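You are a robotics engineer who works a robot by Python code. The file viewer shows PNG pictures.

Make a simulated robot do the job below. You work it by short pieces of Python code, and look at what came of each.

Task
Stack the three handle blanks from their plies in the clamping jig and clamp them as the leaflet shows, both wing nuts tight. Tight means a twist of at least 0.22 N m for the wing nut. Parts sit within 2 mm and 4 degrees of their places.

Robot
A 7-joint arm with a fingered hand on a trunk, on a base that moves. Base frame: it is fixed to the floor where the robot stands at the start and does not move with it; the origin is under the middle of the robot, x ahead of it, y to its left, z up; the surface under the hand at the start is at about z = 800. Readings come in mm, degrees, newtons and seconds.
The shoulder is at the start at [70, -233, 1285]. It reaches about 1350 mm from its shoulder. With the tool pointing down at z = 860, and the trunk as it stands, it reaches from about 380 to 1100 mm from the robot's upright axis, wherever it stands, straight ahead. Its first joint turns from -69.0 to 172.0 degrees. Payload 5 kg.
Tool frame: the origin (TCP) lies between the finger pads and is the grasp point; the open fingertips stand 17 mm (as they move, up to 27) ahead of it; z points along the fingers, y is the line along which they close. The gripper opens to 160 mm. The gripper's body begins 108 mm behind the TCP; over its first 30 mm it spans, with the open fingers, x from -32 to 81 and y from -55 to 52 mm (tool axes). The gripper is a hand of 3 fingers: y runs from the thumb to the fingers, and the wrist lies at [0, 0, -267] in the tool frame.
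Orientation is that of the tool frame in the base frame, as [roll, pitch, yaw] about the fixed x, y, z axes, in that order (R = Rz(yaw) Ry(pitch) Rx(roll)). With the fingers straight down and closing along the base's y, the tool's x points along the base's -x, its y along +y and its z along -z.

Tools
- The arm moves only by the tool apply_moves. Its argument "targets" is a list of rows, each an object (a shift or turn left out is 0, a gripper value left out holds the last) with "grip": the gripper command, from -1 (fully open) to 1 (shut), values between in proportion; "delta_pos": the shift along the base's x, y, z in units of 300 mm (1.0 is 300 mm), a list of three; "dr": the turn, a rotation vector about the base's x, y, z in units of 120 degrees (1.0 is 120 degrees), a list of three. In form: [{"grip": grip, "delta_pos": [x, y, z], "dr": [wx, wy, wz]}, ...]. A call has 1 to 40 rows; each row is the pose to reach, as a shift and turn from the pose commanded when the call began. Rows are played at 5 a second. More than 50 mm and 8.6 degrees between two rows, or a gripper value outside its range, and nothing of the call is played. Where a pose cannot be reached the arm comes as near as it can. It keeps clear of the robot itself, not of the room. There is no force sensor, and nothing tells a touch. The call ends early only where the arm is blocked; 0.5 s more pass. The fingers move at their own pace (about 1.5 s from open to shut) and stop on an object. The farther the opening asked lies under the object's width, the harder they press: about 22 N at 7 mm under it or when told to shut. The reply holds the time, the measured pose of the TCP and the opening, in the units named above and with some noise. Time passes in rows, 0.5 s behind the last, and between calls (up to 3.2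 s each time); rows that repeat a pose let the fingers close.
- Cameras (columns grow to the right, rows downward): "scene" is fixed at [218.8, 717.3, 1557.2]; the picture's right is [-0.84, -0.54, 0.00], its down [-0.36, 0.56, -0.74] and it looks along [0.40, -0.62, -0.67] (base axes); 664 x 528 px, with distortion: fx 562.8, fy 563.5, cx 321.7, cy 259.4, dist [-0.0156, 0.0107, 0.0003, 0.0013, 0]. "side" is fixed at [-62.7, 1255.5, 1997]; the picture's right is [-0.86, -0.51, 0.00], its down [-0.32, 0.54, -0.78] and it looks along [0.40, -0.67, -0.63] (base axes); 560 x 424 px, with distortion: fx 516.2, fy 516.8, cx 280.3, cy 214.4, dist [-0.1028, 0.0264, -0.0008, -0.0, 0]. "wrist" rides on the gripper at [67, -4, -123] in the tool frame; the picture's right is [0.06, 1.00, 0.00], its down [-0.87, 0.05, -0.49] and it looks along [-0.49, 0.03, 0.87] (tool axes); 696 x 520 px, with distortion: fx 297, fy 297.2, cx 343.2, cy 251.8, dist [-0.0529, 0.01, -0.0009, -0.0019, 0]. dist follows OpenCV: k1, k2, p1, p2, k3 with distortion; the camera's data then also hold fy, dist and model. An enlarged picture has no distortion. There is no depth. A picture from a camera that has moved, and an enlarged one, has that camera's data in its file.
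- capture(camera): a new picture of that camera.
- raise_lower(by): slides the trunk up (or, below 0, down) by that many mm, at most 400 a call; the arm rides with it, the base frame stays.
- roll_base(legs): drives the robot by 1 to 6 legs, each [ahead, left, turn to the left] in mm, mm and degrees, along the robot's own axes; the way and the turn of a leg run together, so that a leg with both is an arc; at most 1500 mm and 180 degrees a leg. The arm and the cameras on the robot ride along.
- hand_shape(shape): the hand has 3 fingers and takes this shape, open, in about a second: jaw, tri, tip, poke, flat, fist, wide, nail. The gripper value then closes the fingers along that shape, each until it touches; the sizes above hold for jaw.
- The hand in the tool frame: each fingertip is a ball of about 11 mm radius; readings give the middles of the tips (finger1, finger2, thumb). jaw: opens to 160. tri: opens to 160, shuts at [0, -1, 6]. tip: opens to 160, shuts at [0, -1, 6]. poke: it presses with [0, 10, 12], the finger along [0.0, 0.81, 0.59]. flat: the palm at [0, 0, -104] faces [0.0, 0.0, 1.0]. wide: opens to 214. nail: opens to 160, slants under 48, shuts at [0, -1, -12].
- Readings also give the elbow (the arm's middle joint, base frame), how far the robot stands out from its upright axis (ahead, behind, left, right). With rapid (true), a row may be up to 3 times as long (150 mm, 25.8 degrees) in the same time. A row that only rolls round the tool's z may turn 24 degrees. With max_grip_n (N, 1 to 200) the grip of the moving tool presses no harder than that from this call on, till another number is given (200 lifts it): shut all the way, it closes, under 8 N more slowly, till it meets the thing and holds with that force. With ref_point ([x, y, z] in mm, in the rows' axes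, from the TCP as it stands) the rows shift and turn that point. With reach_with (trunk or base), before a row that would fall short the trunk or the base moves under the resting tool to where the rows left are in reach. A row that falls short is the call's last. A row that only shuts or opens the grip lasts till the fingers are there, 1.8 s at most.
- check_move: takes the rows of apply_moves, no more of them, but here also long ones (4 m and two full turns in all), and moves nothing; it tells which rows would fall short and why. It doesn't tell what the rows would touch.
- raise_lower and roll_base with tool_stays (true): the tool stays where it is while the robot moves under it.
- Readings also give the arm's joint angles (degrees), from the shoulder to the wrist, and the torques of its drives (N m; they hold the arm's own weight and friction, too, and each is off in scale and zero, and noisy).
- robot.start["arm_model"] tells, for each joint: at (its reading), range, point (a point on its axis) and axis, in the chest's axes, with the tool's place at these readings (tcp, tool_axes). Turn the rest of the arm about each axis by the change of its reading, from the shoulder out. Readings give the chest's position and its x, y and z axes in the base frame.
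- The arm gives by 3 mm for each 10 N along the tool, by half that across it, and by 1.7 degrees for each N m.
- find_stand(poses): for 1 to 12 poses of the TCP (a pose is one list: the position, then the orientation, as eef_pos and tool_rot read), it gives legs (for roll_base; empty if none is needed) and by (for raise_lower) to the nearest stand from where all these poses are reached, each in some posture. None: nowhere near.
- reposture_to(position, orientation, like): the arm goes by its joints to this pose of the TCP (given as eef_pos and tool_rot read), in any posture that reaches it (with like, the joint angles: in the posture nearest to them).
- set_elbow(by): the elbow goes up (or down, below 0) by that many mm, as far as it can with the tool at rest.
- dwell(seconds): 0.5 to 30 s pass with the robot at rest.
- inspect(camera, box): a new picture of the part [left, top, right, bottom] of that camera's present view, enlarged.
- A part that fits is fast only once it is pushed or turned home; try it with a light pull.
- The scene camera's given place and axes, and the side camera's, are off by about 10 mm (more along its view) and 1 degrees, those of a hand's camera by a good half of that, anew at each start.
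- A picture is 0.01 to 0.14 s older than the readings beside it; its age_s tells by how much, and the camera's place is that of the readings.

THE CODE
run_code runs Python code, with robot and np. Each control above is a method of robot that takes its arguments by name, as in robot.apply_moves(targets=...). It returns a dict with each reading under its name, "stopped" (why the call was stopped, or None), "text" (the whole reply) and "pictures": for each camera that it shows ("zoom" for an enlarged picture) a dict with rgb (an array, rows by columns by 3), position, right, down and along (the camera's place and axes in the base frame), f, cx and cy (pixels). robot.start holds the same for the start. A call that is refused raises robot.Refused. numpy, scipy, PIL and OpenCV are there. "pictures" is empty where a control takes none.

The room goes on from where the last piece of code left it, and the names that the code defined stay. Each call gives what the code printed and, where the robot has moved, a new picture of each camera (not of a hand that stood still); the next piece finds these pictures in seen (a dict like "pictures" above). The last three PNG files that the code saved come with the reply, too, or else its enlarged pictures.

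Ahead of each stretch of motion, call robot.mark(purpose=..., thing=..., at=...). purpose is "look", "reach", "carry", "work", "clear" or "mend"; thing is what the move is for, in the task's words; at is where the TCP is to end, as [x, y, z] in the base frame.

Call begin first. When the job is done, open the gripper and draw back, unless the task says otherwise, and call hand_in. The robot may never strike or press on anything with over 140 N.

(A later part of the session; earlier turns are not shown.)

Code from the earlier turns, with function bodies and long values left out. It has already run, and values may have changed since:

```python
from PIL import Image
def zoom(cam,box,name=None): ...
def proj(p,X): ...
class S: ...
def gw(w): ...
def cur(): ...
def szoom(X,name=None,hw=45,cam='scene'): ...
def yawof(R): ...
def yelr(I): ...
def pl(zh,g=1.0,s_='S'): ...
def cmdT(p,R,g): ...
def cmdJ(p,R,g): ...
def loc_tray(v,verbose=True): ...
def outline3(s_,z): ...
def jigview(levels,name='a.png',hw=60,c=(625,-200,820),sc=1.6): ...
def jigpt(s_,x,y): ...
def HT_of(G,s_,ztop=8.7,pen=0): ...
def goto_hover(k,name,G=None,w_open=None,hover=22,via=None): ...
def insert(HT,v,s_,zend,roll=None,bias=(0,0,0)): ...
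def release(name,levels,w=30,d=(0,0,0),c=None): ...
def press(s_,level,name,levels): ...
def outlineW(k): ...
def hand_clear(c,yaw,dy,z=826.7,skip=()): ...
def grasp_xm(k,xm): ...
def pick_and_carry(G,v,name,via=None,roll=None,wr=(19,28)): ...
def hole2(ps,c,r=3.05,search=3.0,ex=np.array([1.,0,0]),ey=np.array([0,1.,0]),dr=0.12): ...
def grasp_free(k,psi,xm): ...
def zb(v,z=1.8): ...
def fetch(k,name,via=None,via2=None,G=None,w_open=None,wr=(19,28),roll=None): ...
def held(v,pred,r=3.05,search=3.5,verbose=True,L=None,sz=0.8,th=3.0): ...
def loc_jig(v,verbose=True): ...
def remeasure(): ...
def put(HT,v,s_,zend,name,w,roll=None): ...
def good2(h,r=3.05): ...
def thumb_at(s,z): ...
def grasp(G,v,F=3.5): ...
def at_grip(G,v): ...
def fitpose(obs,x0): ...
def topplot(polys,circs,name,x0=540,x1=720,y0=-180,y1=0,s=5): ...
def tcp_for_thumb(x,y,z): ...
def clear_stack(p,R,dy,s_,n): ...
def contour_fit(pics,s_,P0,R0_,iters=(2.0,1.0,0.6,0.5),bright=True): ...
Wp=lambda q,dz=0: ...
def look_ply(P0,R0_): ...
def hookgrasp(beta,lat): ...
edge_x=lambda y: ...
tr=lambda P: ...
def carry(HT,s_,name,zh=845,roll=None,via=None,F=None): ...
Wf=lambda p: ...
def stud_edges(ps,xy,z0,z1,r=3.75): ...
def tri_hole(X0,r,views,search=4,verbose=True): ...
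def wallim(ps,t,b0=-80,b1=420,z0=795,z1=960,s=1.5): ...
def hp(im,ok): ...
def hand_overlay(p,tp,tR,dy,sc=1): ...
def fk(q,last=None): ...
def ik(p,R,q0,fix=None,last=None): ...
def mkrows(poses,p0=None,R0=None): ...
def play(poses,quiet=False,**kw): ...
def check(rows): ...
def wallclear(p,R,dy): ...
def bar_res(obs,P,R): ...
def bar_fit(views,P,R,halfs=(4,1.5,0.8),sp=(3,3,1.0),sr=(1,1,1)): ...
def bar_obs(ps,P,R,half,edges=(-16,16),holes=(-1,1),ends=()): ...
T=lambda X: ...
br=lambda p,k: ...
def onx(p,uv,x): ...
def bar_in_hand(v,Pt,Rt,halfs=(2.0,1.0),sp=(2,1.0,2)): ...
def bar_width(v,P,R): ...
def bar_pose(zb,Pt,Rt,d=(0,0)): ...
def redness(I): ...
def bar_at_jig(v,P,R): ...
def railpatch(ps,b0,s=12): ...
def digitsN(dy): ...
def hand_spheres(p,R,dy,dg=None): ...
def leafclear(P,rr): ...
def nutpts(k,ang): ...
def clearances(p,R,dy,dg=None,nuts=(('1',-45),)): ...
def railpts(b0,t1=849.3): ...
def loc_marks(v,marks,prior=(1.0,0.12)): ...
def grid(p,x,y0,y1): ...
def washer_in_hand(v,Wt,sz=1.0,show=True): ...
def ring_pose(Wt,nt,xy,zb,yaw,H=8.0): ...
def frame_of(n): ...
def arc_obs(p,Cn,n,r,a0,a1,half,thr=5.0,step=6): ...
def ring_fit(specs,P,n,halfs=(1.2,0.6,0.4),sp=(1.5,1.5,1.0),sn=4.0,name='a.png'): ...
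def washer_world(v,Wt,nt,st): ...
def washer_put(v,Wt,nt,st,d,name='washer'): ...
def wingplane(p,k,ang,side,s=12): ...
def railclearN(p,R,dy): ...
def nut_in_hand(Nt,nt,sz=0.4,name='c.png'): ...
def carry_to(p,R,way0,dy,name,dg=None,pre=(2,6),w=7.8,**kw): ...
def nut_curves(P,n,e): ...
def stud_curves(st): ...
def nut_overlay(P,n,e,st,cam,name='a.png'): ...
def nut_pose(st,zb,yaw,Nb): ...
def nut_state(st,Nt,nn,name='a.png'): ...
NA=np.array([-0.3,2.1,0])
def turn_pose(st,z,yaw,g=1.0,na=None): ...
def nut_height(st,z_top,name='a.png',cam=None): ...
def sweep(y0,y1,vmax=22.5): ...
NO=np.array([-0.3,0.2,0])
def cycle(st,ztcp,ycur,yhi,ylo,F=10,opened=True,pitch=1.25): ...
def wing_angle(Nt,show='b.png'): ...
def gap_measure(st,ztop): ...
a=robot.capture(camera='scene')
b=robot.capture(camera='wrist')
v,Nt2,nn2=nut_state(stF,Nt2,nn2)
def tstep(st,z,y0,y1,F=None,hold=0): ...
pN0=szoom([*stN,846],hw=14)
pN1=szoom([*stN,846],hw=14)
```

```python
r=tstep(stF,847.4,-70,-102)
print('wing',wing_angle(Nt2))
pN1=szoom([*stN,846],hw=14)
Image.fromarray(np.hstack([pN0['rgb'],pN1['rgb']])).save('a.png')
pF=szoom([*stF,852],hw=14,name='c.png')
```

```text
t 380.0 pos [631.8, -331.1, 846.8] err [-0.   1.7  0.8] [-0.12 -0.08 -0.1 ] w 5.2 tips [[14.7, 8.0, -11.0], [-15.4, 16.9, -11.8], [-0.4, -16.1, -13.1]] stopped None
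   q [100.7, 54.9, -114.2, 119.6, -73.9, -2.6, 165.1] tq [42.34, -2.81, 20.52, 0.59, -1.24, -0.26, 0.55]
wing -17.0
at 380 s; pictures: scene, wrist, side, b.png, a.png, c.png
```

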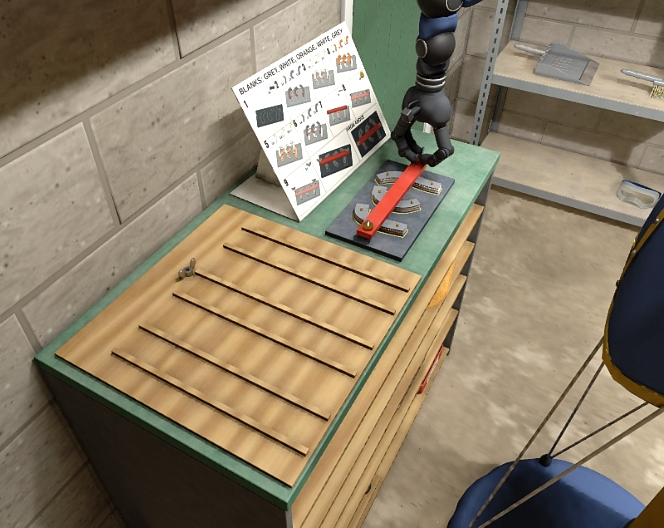

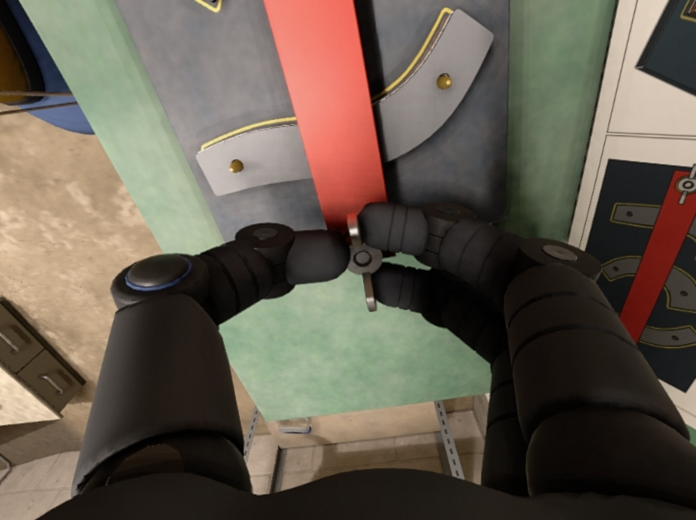

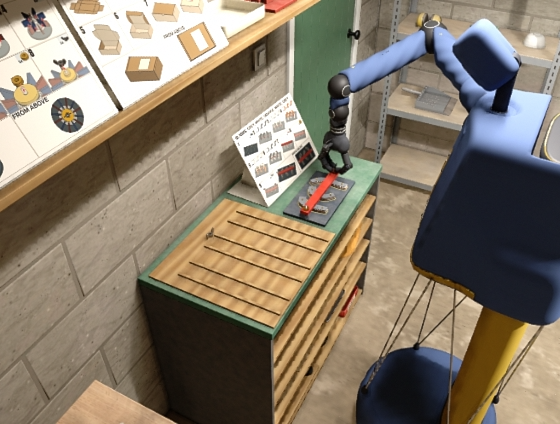

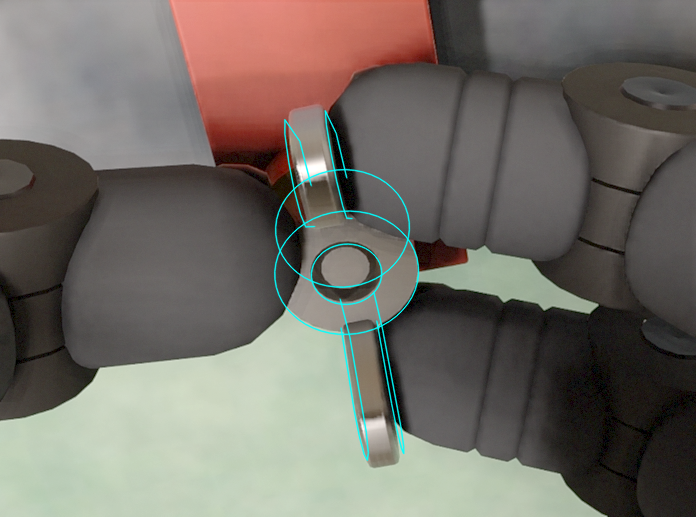

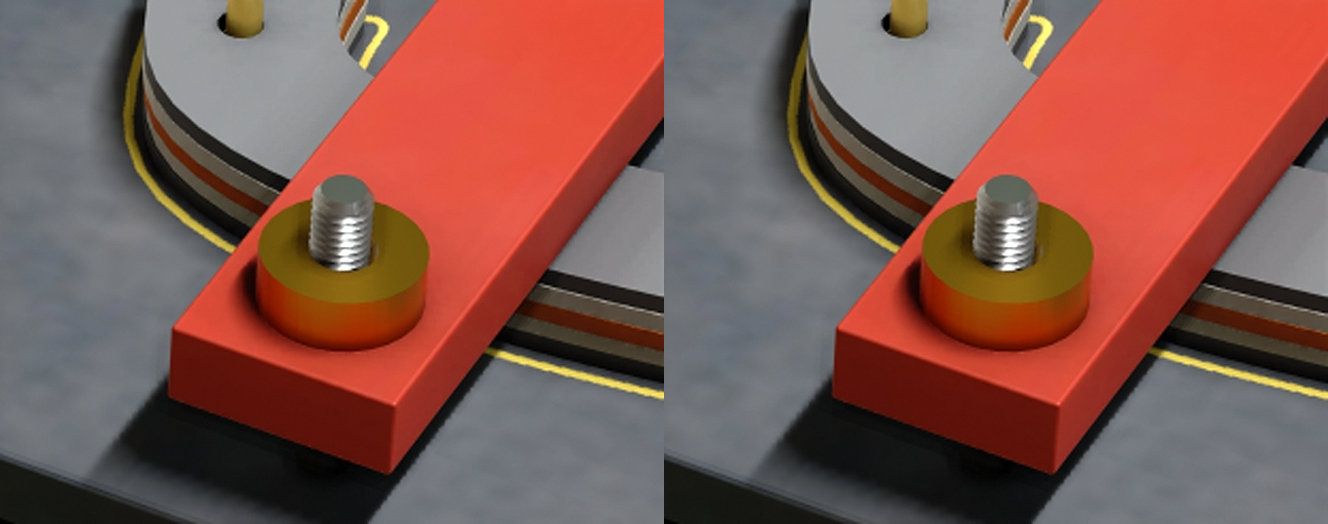

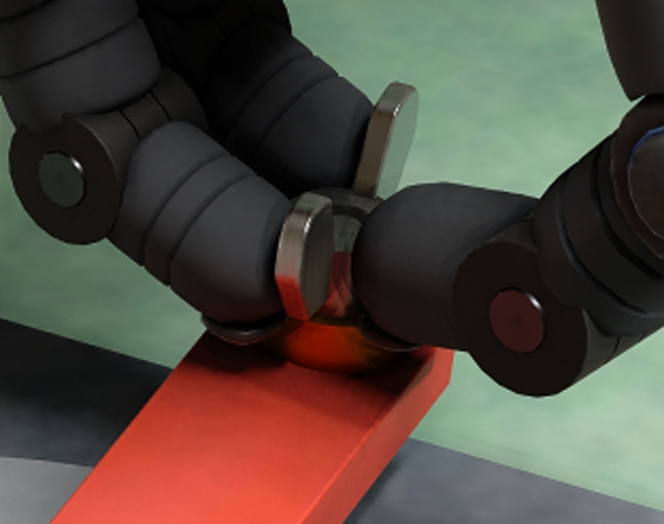

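```python
a=robot.capture(camera='wrist');print(a.keys());print(a['text'][:600])
c=robot.check_move(targets=mkrows([cur()]));print(c.keys());print(c['text'])
tq=np.array([l[3]['joint torques'] for l in S.log]);qs=np.array([l[3]['joint angles'] for l in S.log])
print(np.c_[qs[-40:,6],tq[-40:,6],[l[2] for l in S.log[-40:]]].round(2))
```

```text
dict_keys(['stopped', 'text', 'taken', 'pictures'])
taken
dict_keys(['stopped', 'text', 'every row is in reach', 'fingertips at the last pose, as now bent (base frame)', 'pictures'])
every row is in reach
fingertips at the last pose, as now bent (base frame): [[643.0, -319.0, 858.0], [646.0, -350.0, 859.0], [617.0, -328.0, 860.0]]
[[ 146.6     0.33    1.  ]
 [ 146.9     0.48    1.  ]
 [ 150.1     0.5     0.48]
 [ 150.      0.39    0.46]
 [ 147.1     0.43    1.  ]
 [ 147.1     0.41    1.  ]
 [ 148.6     0.49    1.  ]
 [ 158.8     0.38    1.  ]
 [ 164.4     0.52    1.  ]
 [ 164.      0.38    1.  ]
 [ 164.4     0.4     1.  ]
 [ 164.5     0.43    1.  ]
 [ 164.3     0.34    0.52]
 [  91.1     0.41    0.71]
 [  90.6     0.48    1.  ]
 [  90.7     0.43    1.  ]
 [ 128.6     0.38    1.  ]
 [ 128.5     0.39    1.  ]
 [ 128.2     0.47    1.  ]
 [ 128.2     0.49    0.72]
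 [  77.1     0.42    0.72]
 [  76.9     0.41    1.  ]
 [ 152.9     0.49    1.  ]
 [ 152.9     0.44    1.  ]
 [ 152.5     0.38    1.  ]
 [ 152.5     0.4     0.72]
 [ 108.2     0.54    0.74]
 [ 108.4     0.36    1.  ]
 [-159.2     0.51    1.  ]
 [-159.9     0.38    1.  ]
 [-159.9     0.37    1.  ]
 [-159.9     0.42    1.  ]
 [ 162.6     0.48    1.  ]
 [ 162.4     0.37    0.35]
 [ 166.4     0.32    1.  ]
 [ 166.1     0.19    1.  ]
 [ 165.7     0.39    0.32]
 [ 102.7     0.3     1.  ]
 [ 133.3     0.44    1.  ]
 [ 165.1     0.55    1.  ]]
at 380 s; pictures: scene, wrist, side
```

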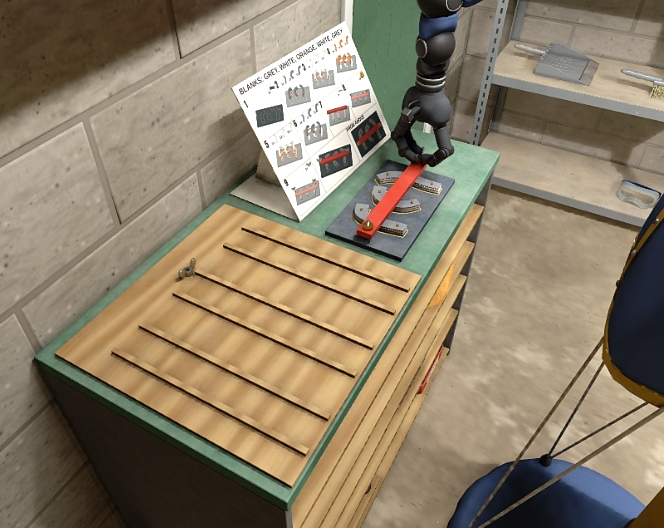

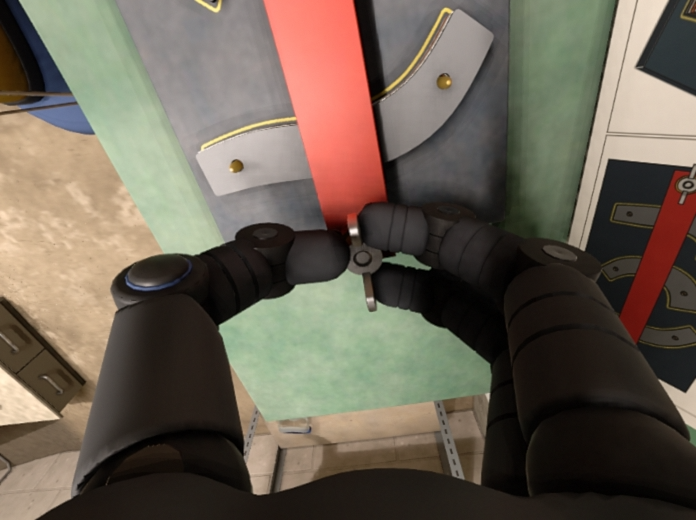

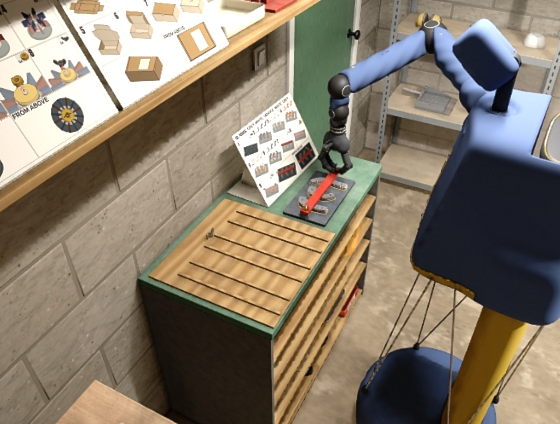

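```python
def cycle2(st,ztcp,yhi,ylo,F=10,pitch=1.25,ycur=None):
    go=gw(54);rows=[(S.p.copy(),S.R,go)]
    ys=sweep(ycur,yhi)
    rows+=[turn_pose(st,ztcp,y,go,NO if i<len(ys)-1 else NA) for i,y in enumerate(ys)]
    rows+=[turn_pose(st,ztcp,yhi,1.0)]
    rows+=[turn_pose(st,ztcp-pitch*(yhi-y)/360,y) for y in sweep(yhi,ylo)]
    t=robot.check_move(targets=mkrows(rows))['text'];print(len(rows),t[:60])
    if 'every row' in t: return play(rows,max_grip_n=F)
print(NA,NO)
robot.mark(purpose='work',thing='wing nut',at=[633,-332,848])
r=cycle2(stF,847.9,92,47,F=18,ycur=-102)
v,Nt2,nn2=nut_state(stF,Nt2,nn2)
print('wing',wing_angle(Nt2))
pN1=szoom([*stN,846],hw=14)
Image.fromarray(np.hstack([pN0['rgb'],pN1['rgb']])).save('c.png')
```

```text
[-0.3  2.1  0. ] [-0.3  0.2  0. ]
18 every row is in reach
fingertips at the last pose, as now be
t 387.7 pos [633.8, -333.1, 847.0] err [-1.3  2.1  0.6] [ 0.43 -0.13 -0.1 ] w 4.3 tips [[15.5, 9.6, -11.7], [-14.4, 11.6, -11.0], [-0.2, -16.2, -13.8]] stopped None
   q [106.3, 53.9, -121.9, 119.6, -68.8, -1.0, 16.0] tq [41.54, -7.3, 20.7, -0.82, 0.04, -0.5, 0.41]
outline pts 26 holes 0 res 0.02 sd [0.26 0.27 0.53 0.11 0.14 0.09] true-read [ 0.33  0.51  0.43 -0.    0.01  0.17] true-cmd [-0.53  2.08  1.07]
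  ring n [57, 36, 10, 3] res 0.59 top [-0.58 -1.67 11.77] tilt [-0.5  1.4] sd [0.19 0.04 0.35 0.41 0.3 ]
  in hand [ -0.58   1.67 -11.77] [-0.5 -1.4] bottom-stud [0.3  0.95] z 847.8
wing -5.0
at 392 s; pictures: scene, wrist, side, a.png, b.png, c.png
```

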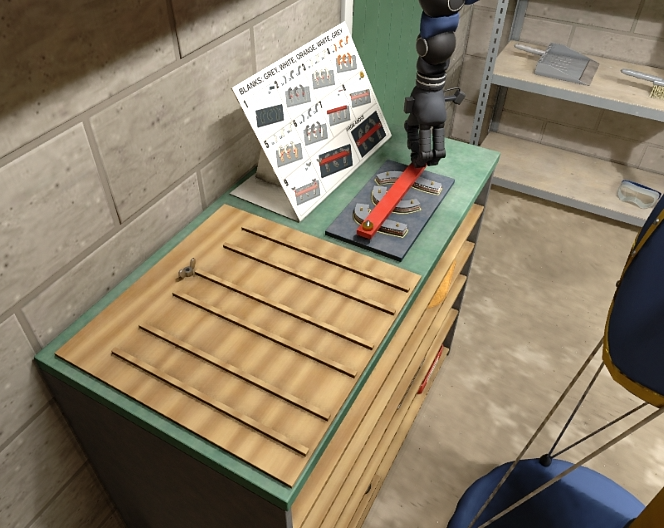

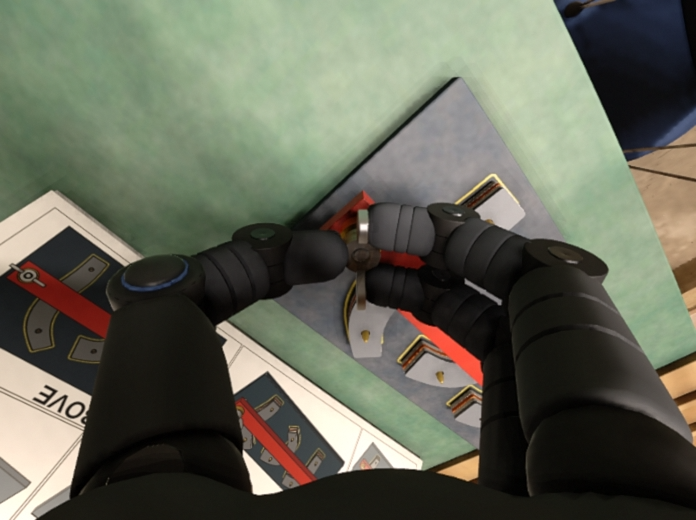

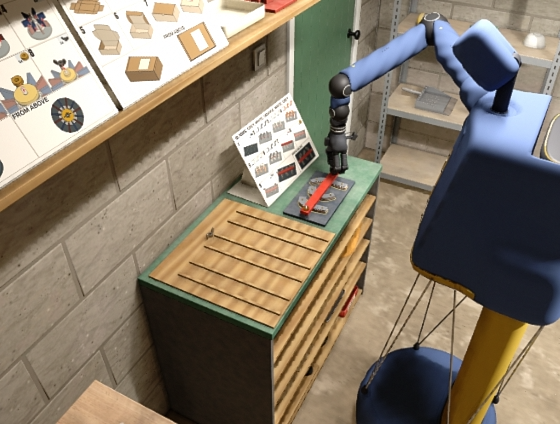

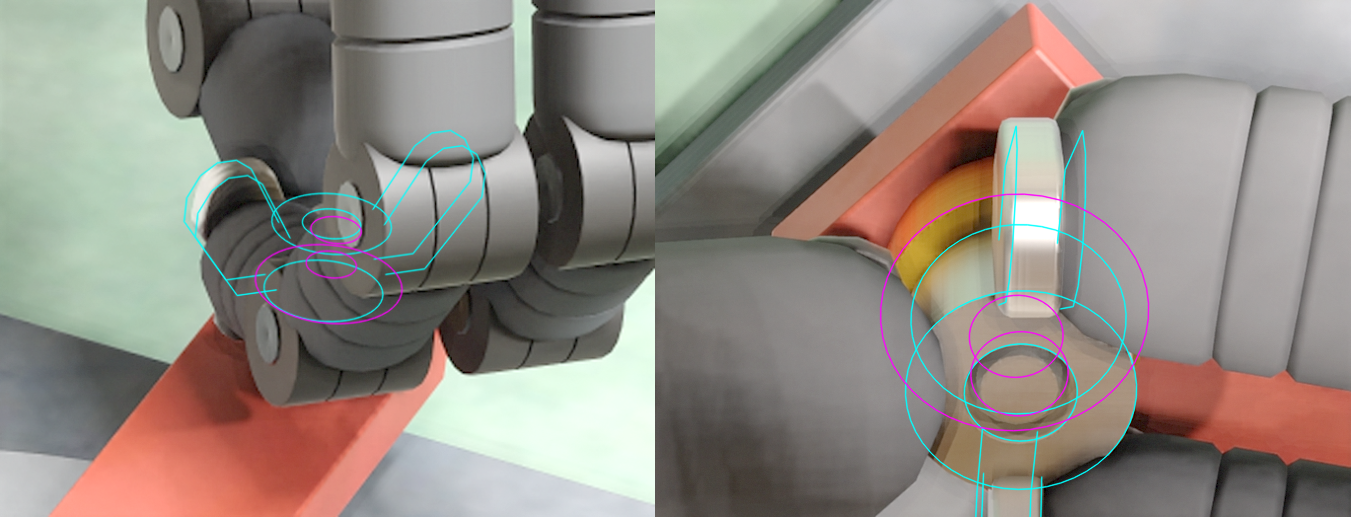

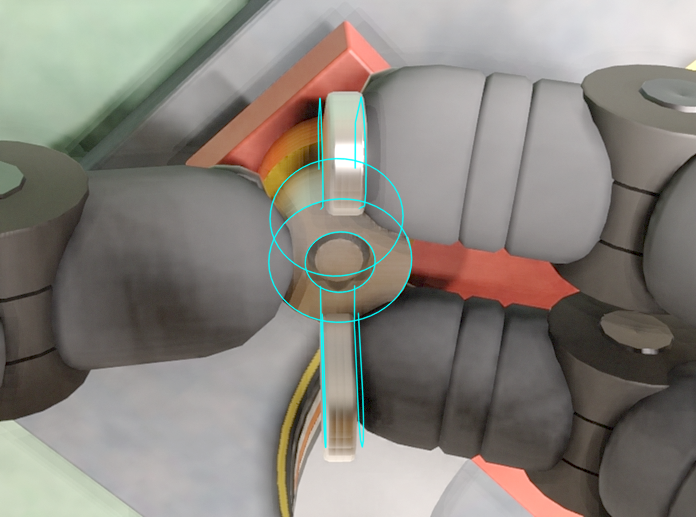

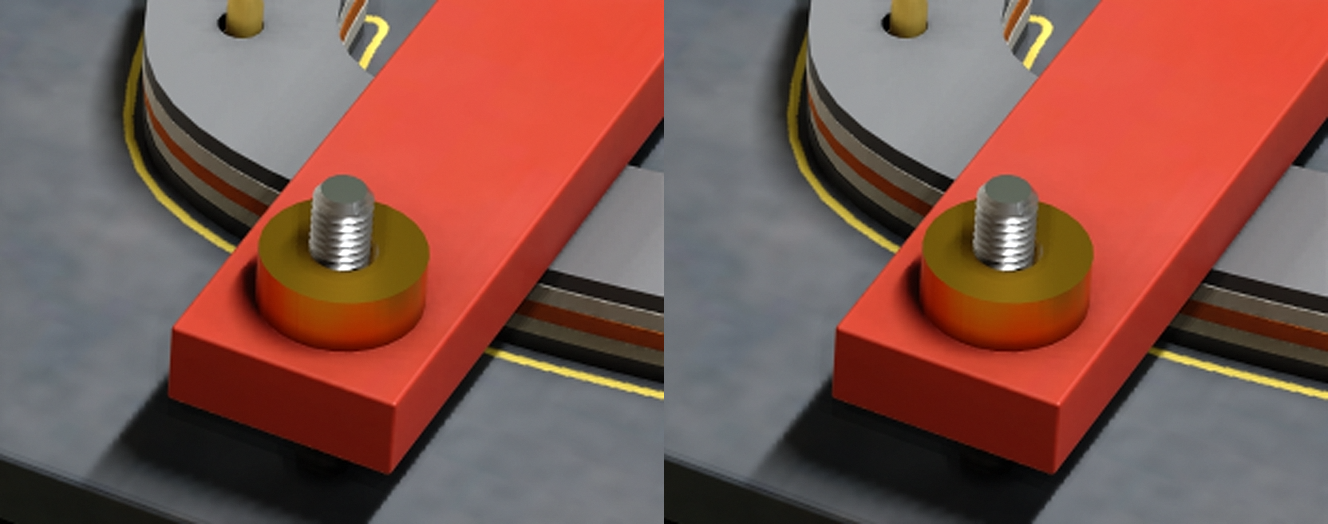

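```python
def tcheck():
    print('wing',wing_angle(Nt2))
    pN1=szoom([*stN,846],hw=14)
    Image.fromarray(np.hstack([pN0['rgb'],pN1['rgb']])).save('c.png')
r=tstep(stF,847.75,47,2);tcheck()
```

```text
t 396.9 pos [633.5, -333.6, 847.2] err [-0.1  2.1  0.9] [ 0.11 -0.4  -0.1 ] w 4.7 tips [[15.5, 9.6, -11.7], [-15.3, 12.6, -12.2], [-0.3, -16.5, -13.7]] stopped None
   q [104.4, 54.3, -119.6, 119.7, -70.4, -1.9, 61.1] tq [42.23, -5.15, 20.9, -1.34, -1.4, -0.41, 0.38]
wing -5.0
at 398 s; pictures: scene, wrist, side, b.png, c.png
```

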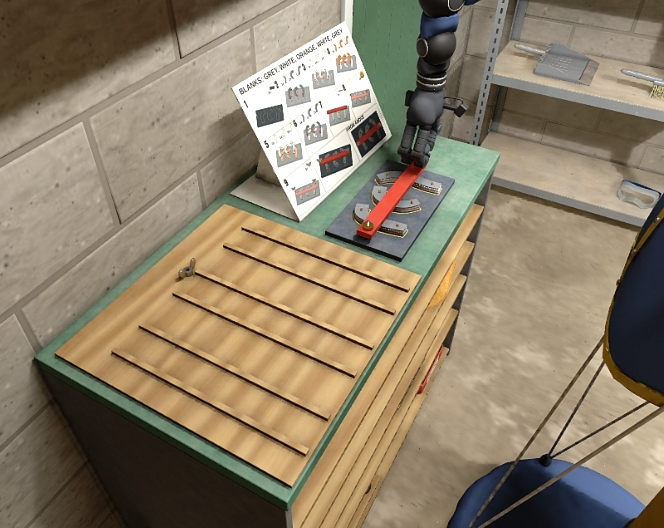

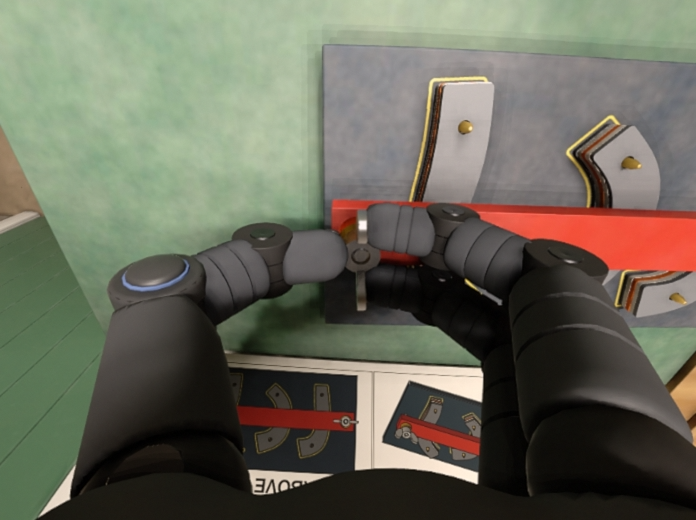

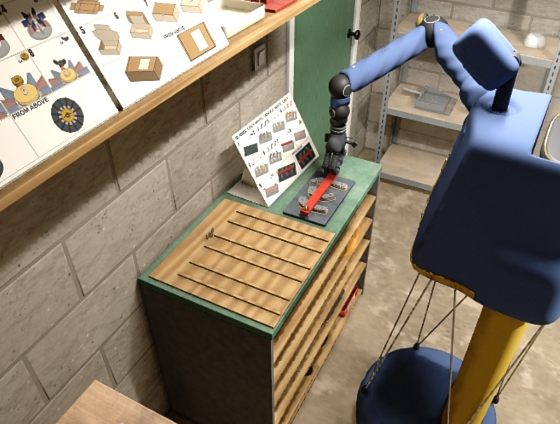

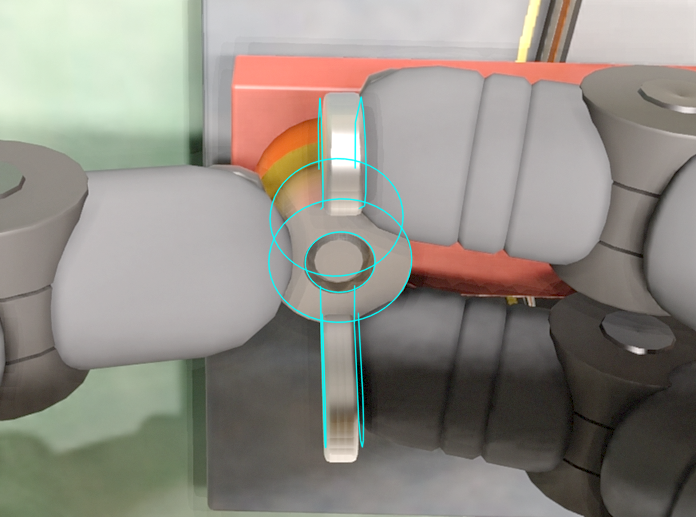

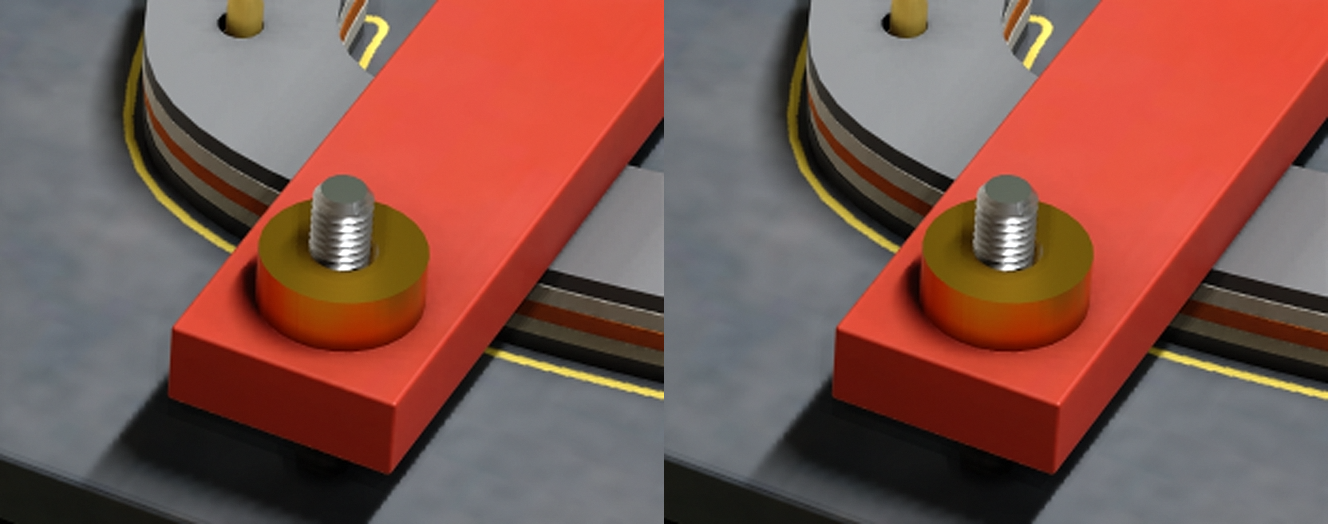

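```python
r=tstep(stF,847.6,2,-48);tcheck()
```

```text
t 402.5 pos [633.3, -332.1, 847.2] err [1.3 2.7 1.1] [-0.22 -0.06  0.1 ] w 4.9 tips [[15.5, 9.6, -11.7], [-15.3, 12.6, -12.2], [-0.3, -17.0, -14.5]] stopped None
   q [103.2, 54.6, -117.5, 119.7, -72.0, -1.8, 110.9] tq [43.32, -4.62, 20.61, -0.88, -1.16, -0.13, 0.51]
wing -4.0
at 403 s; pictures: scene, wrist, side, b.png, c.png
```

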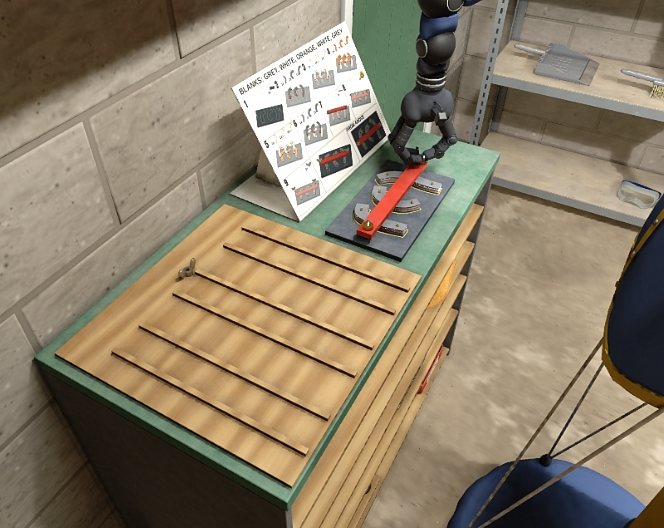

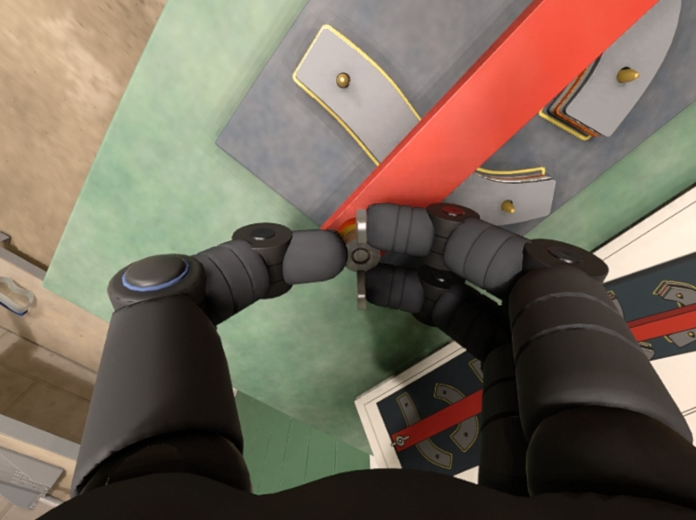

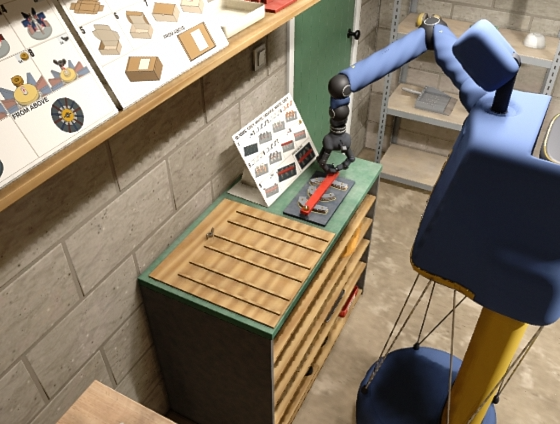

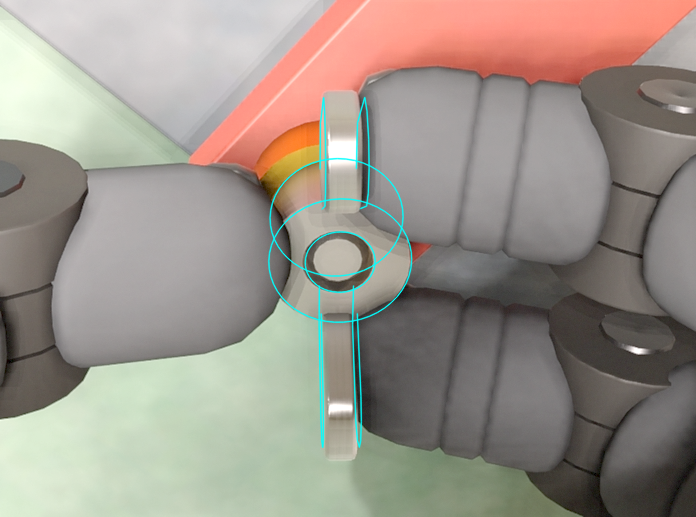

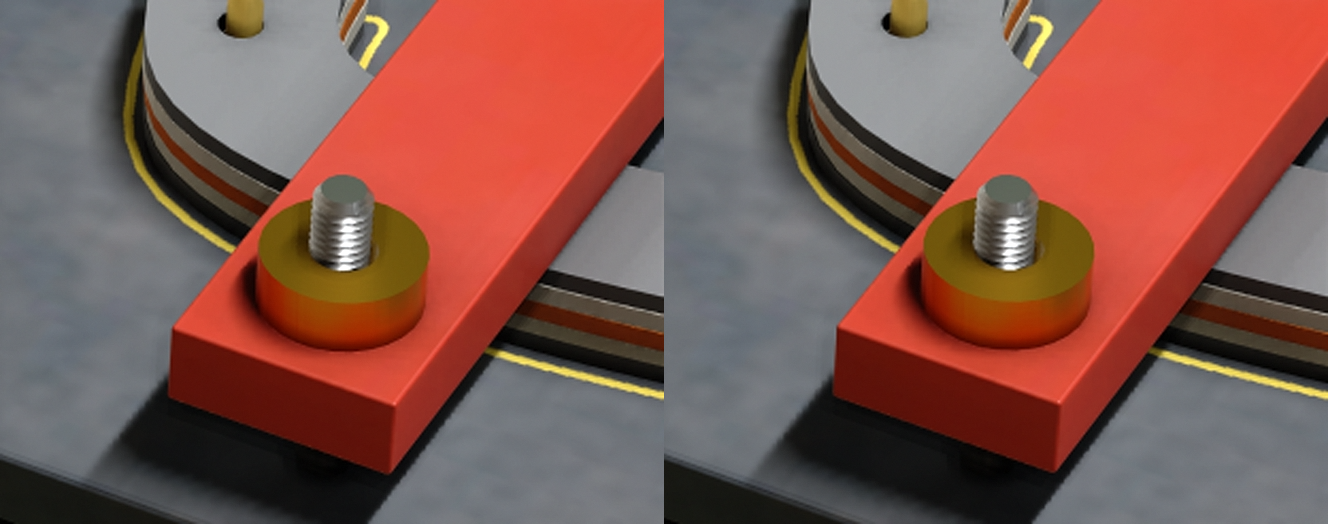

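```python
import cv2
def bar_shift(pA,pB,box=(150,300,420,480)):
    a=pA['rgb'].astype(np.float32);b=pB['rgb'].astype(np.float32)
    def red(x): return np.clip((x[...,0]-x[...,1]-20)/40,0,1)+x[...,0]/255
    A=red(a);B=red(b);m=np.zeros(A.shape,np.uint8);m[box[1]:box[3],box[0]:box[2]]=1
    W=np.eye(2,3,dtype=np.float32)
    cc,W=cv2.findTransformECC(A,B,W,cv2.MOTION_TRANSLATION,(3,100,1e-5),m,5)
    return W[:,2]
pN1=szoom([*stN,846],hw=14)
print('bar end px',bar_shift(pN0,pN1),'washer px',bar_shift(pN0,pN1,(240,190,440,360)),'px per mm ~7.7')
print(proj(pN1,np.array([[*stN,840],[*stN,841],[stN[0]+1,stN[1],840],[stN[0],stN[1]+1,840]])))
pF=szoom([*stF,850],hw=14,name='a.png')
```

```text
bar end px [ 1.0746354 -1.5653595] washer px [ 0.91592246 -1.4050561 ] px per mm ~7.7
[[334.06258015 306.540779  ]
 [334.50167983 300.52328621]
 [327.30952405 303.85925929]
 [330.23147793 310.65620444]]
at 403 s; pictures: a.png
```

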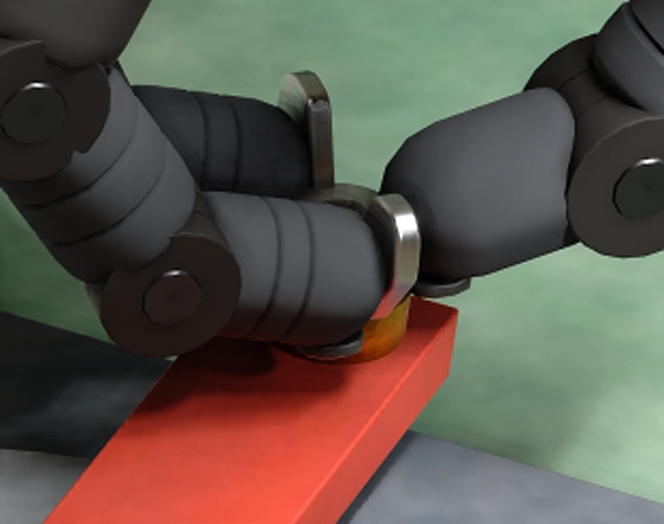

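```python
r=tstep(stF,847.75,-48,-102);tcheck()
pN1=szoom([*stN,846],hw=14);print('bar end px',bar_shift(pN0,pN1),'washer px',bar_shift(pN0,pN1,(240,190,440,360)))
pF=szoom([*stF,850],hw=14,name='a.png')
```

```text
t 403.9 pos [632.8, -332.2, 847.6] err [1.  0.6 1.3] [-0.39  0.08  0.1 ] w 4.3 tips [[15.5, 9.6, -11.7], [-15.3, 12.6, -12.2], [-0.3, -17.0, -14.5]] stopped None
   q [100.8, 54.8, -114.5, 119.5, -73.9, -2.5, 165.0] tq [41.81, -3.4, 20.08, 0.96, -0.83, 0.56, 0.45]
wing -5.0
bar end px [ 2.3189814 -2.9359596] washer px [ 1.8268892 -2.7886195]
at 404 s; pictures: scene, wrist, side, b.png, c.png, a.png
```

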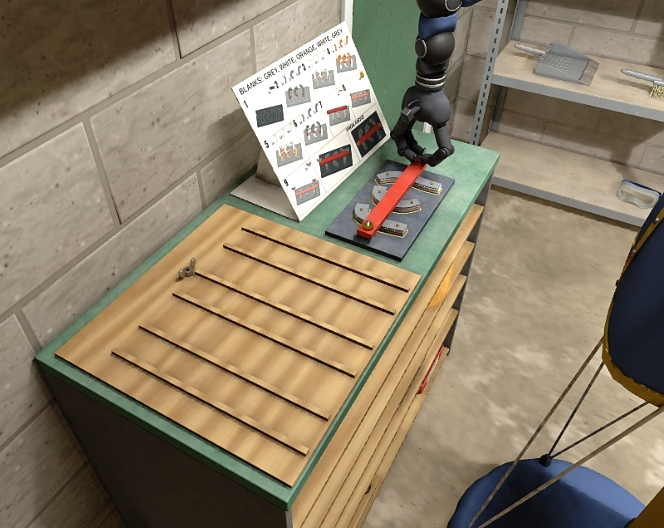

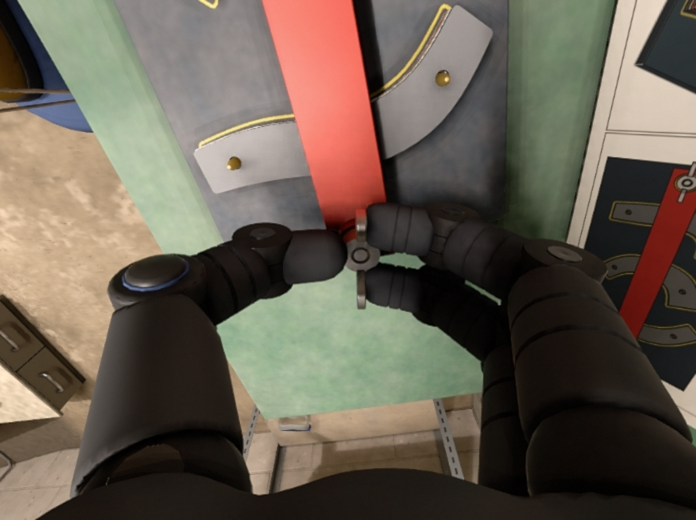

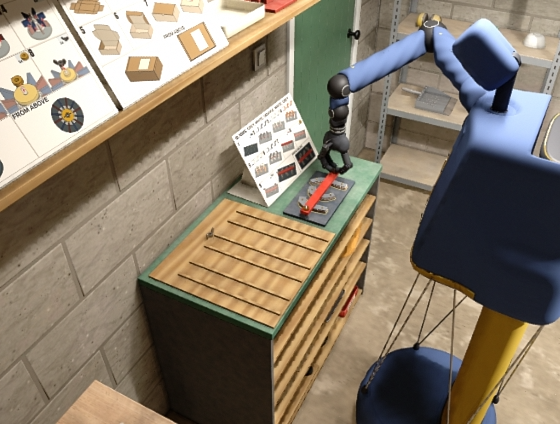

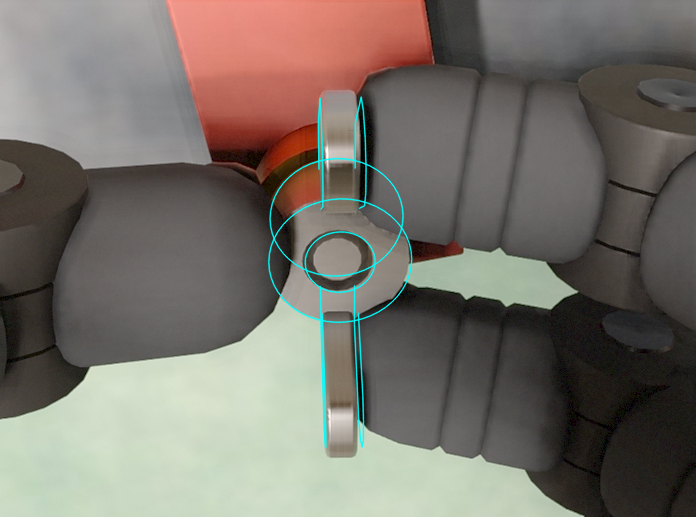

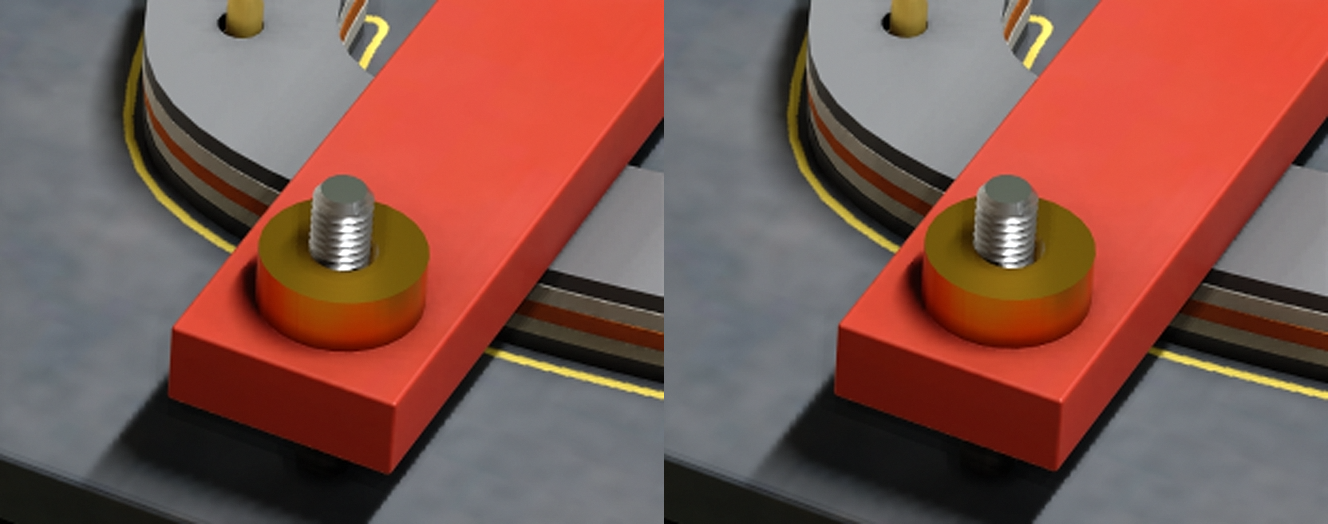

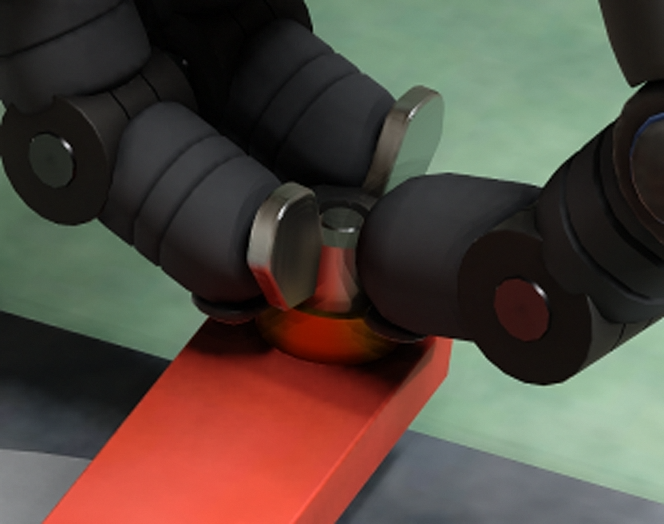

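```python
robot.mark(purpose='work',thing='wing nut',at=[633,-332,848])
r=cycle2(stF,847.9,80,30,F=20,ycur=-102)
v,Nt2,nn2=nut_state(stF,Nt2,nn2)
tcheck()
pN1=szoom([*stN,846],hw=14);print('bar end px',bar_shift(pN0,pN1),'washer px',bar_shift(pN0,pN1,(240,190,440,360)))
```

```text
18 every row is in reach
fingertips at the last pose, as now be
t 411.5 pos [633.6, -332.6, 847.8] err [-1.   2.9  1.4] [ 0.19 -0.12  0.2 ] w 4.5 tips [[15.5, 9.6, -11.7], [-14.8, 12.6, -11.3], [-0.1, -15.7, -14.1]] stopped None
   q [106.1, 53.8, -121.6, 119.6, -69.3, -1.0, 32.9] tq [42.67, -5.56, 21.0, -3.09, -0.07, -1.31, 0.29]
outline pts 37 holes 0 res 0.02 sd [0.16 0.16 0.35 0.08 0.11 0.05] true-read [-0.03 -0.65  0.06 -0.02  0.04 -0.08] true-cmd [-0.82  1.56  1.77]
  ring n [57, 33, 9, 5] res 0.43 top [-0.4  -1.9  11.48] tilt [-0.6  1.1] sd [0.16 0.04 0.29 0.49 0.35]
  in hand [ -0.4    1.9  -11.48] [-0.6 -1.1] bottom-stud [-0.26  0.42] z 848.18
wing -8.0
bar end px [  5.4736333 -32.853428 ] washer px [  1.3992015 -33.58619  ]
at 411 s; pictures: scene, wrist, side, a.png, b.png, c.png
```

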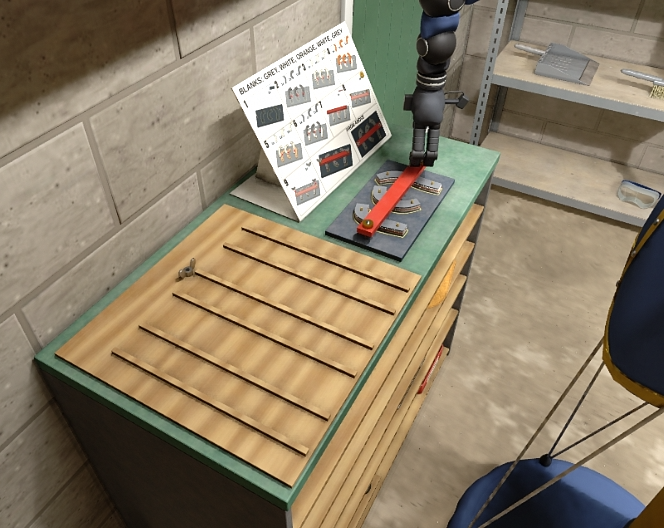

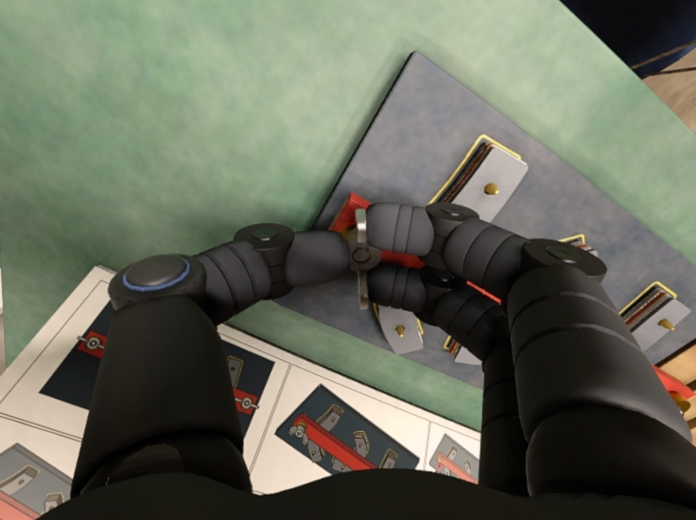

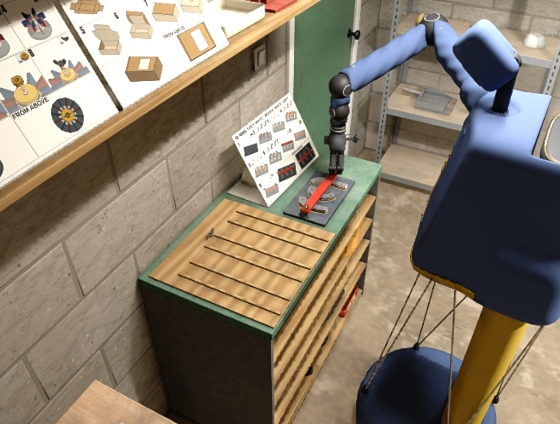

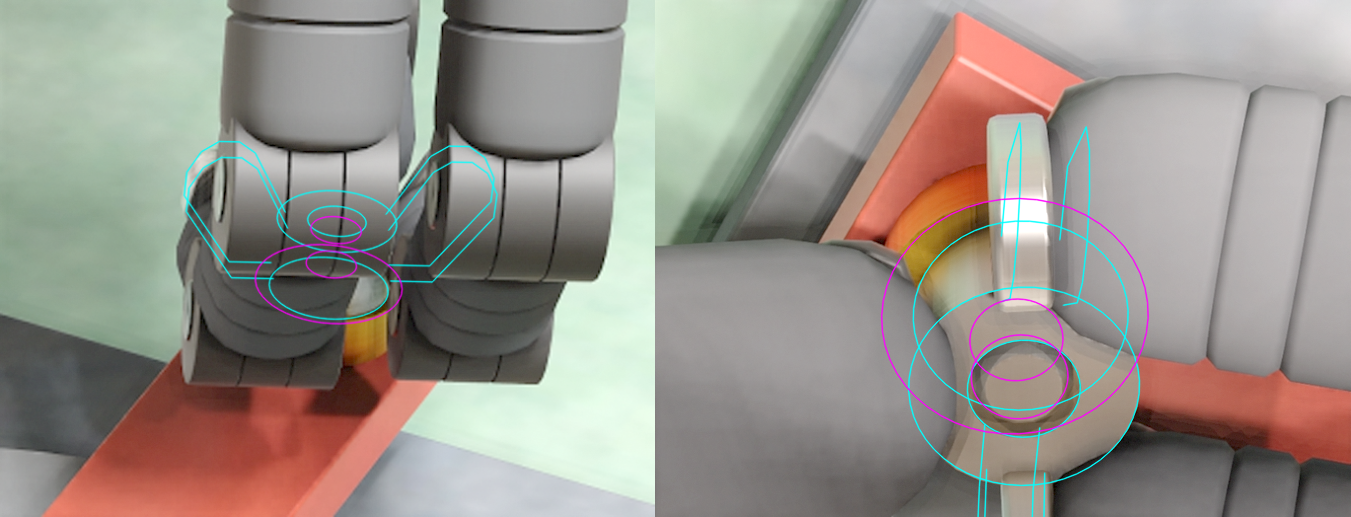

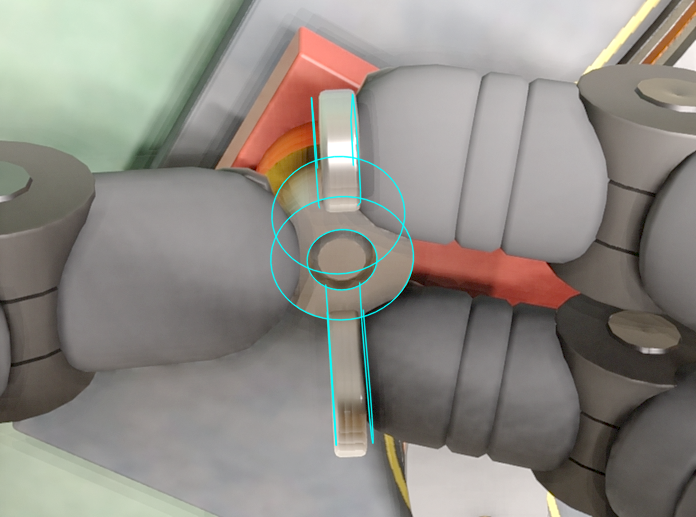

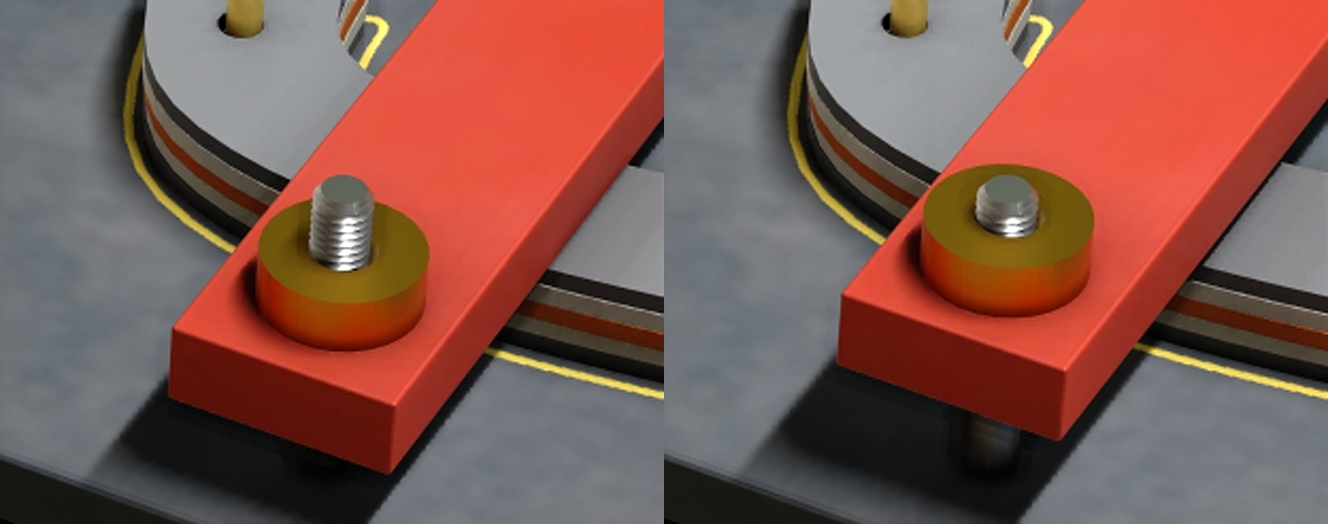

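```python
pw=zoom('wrist',[315,205,395,265]);pF=szoom([*stF,848],hw=10);pS=szoom([*stF,848],hw=10,cam='side')
Image.fromarray(br(pw,1.1)['rgb'] if isinstance(br(pw,1.1),dict) else br(pw,1.1)).save('a.png')
Image.fromarray(np.hstack([pF['rgb'][:420],pS['rgb'][:420]])).save('b.png')
pB=szoom([*(stF+stN)/2,835],hw=60,name='c.png')
```

```text
at 411 s; pictures: a.png, b.png, c.png
```

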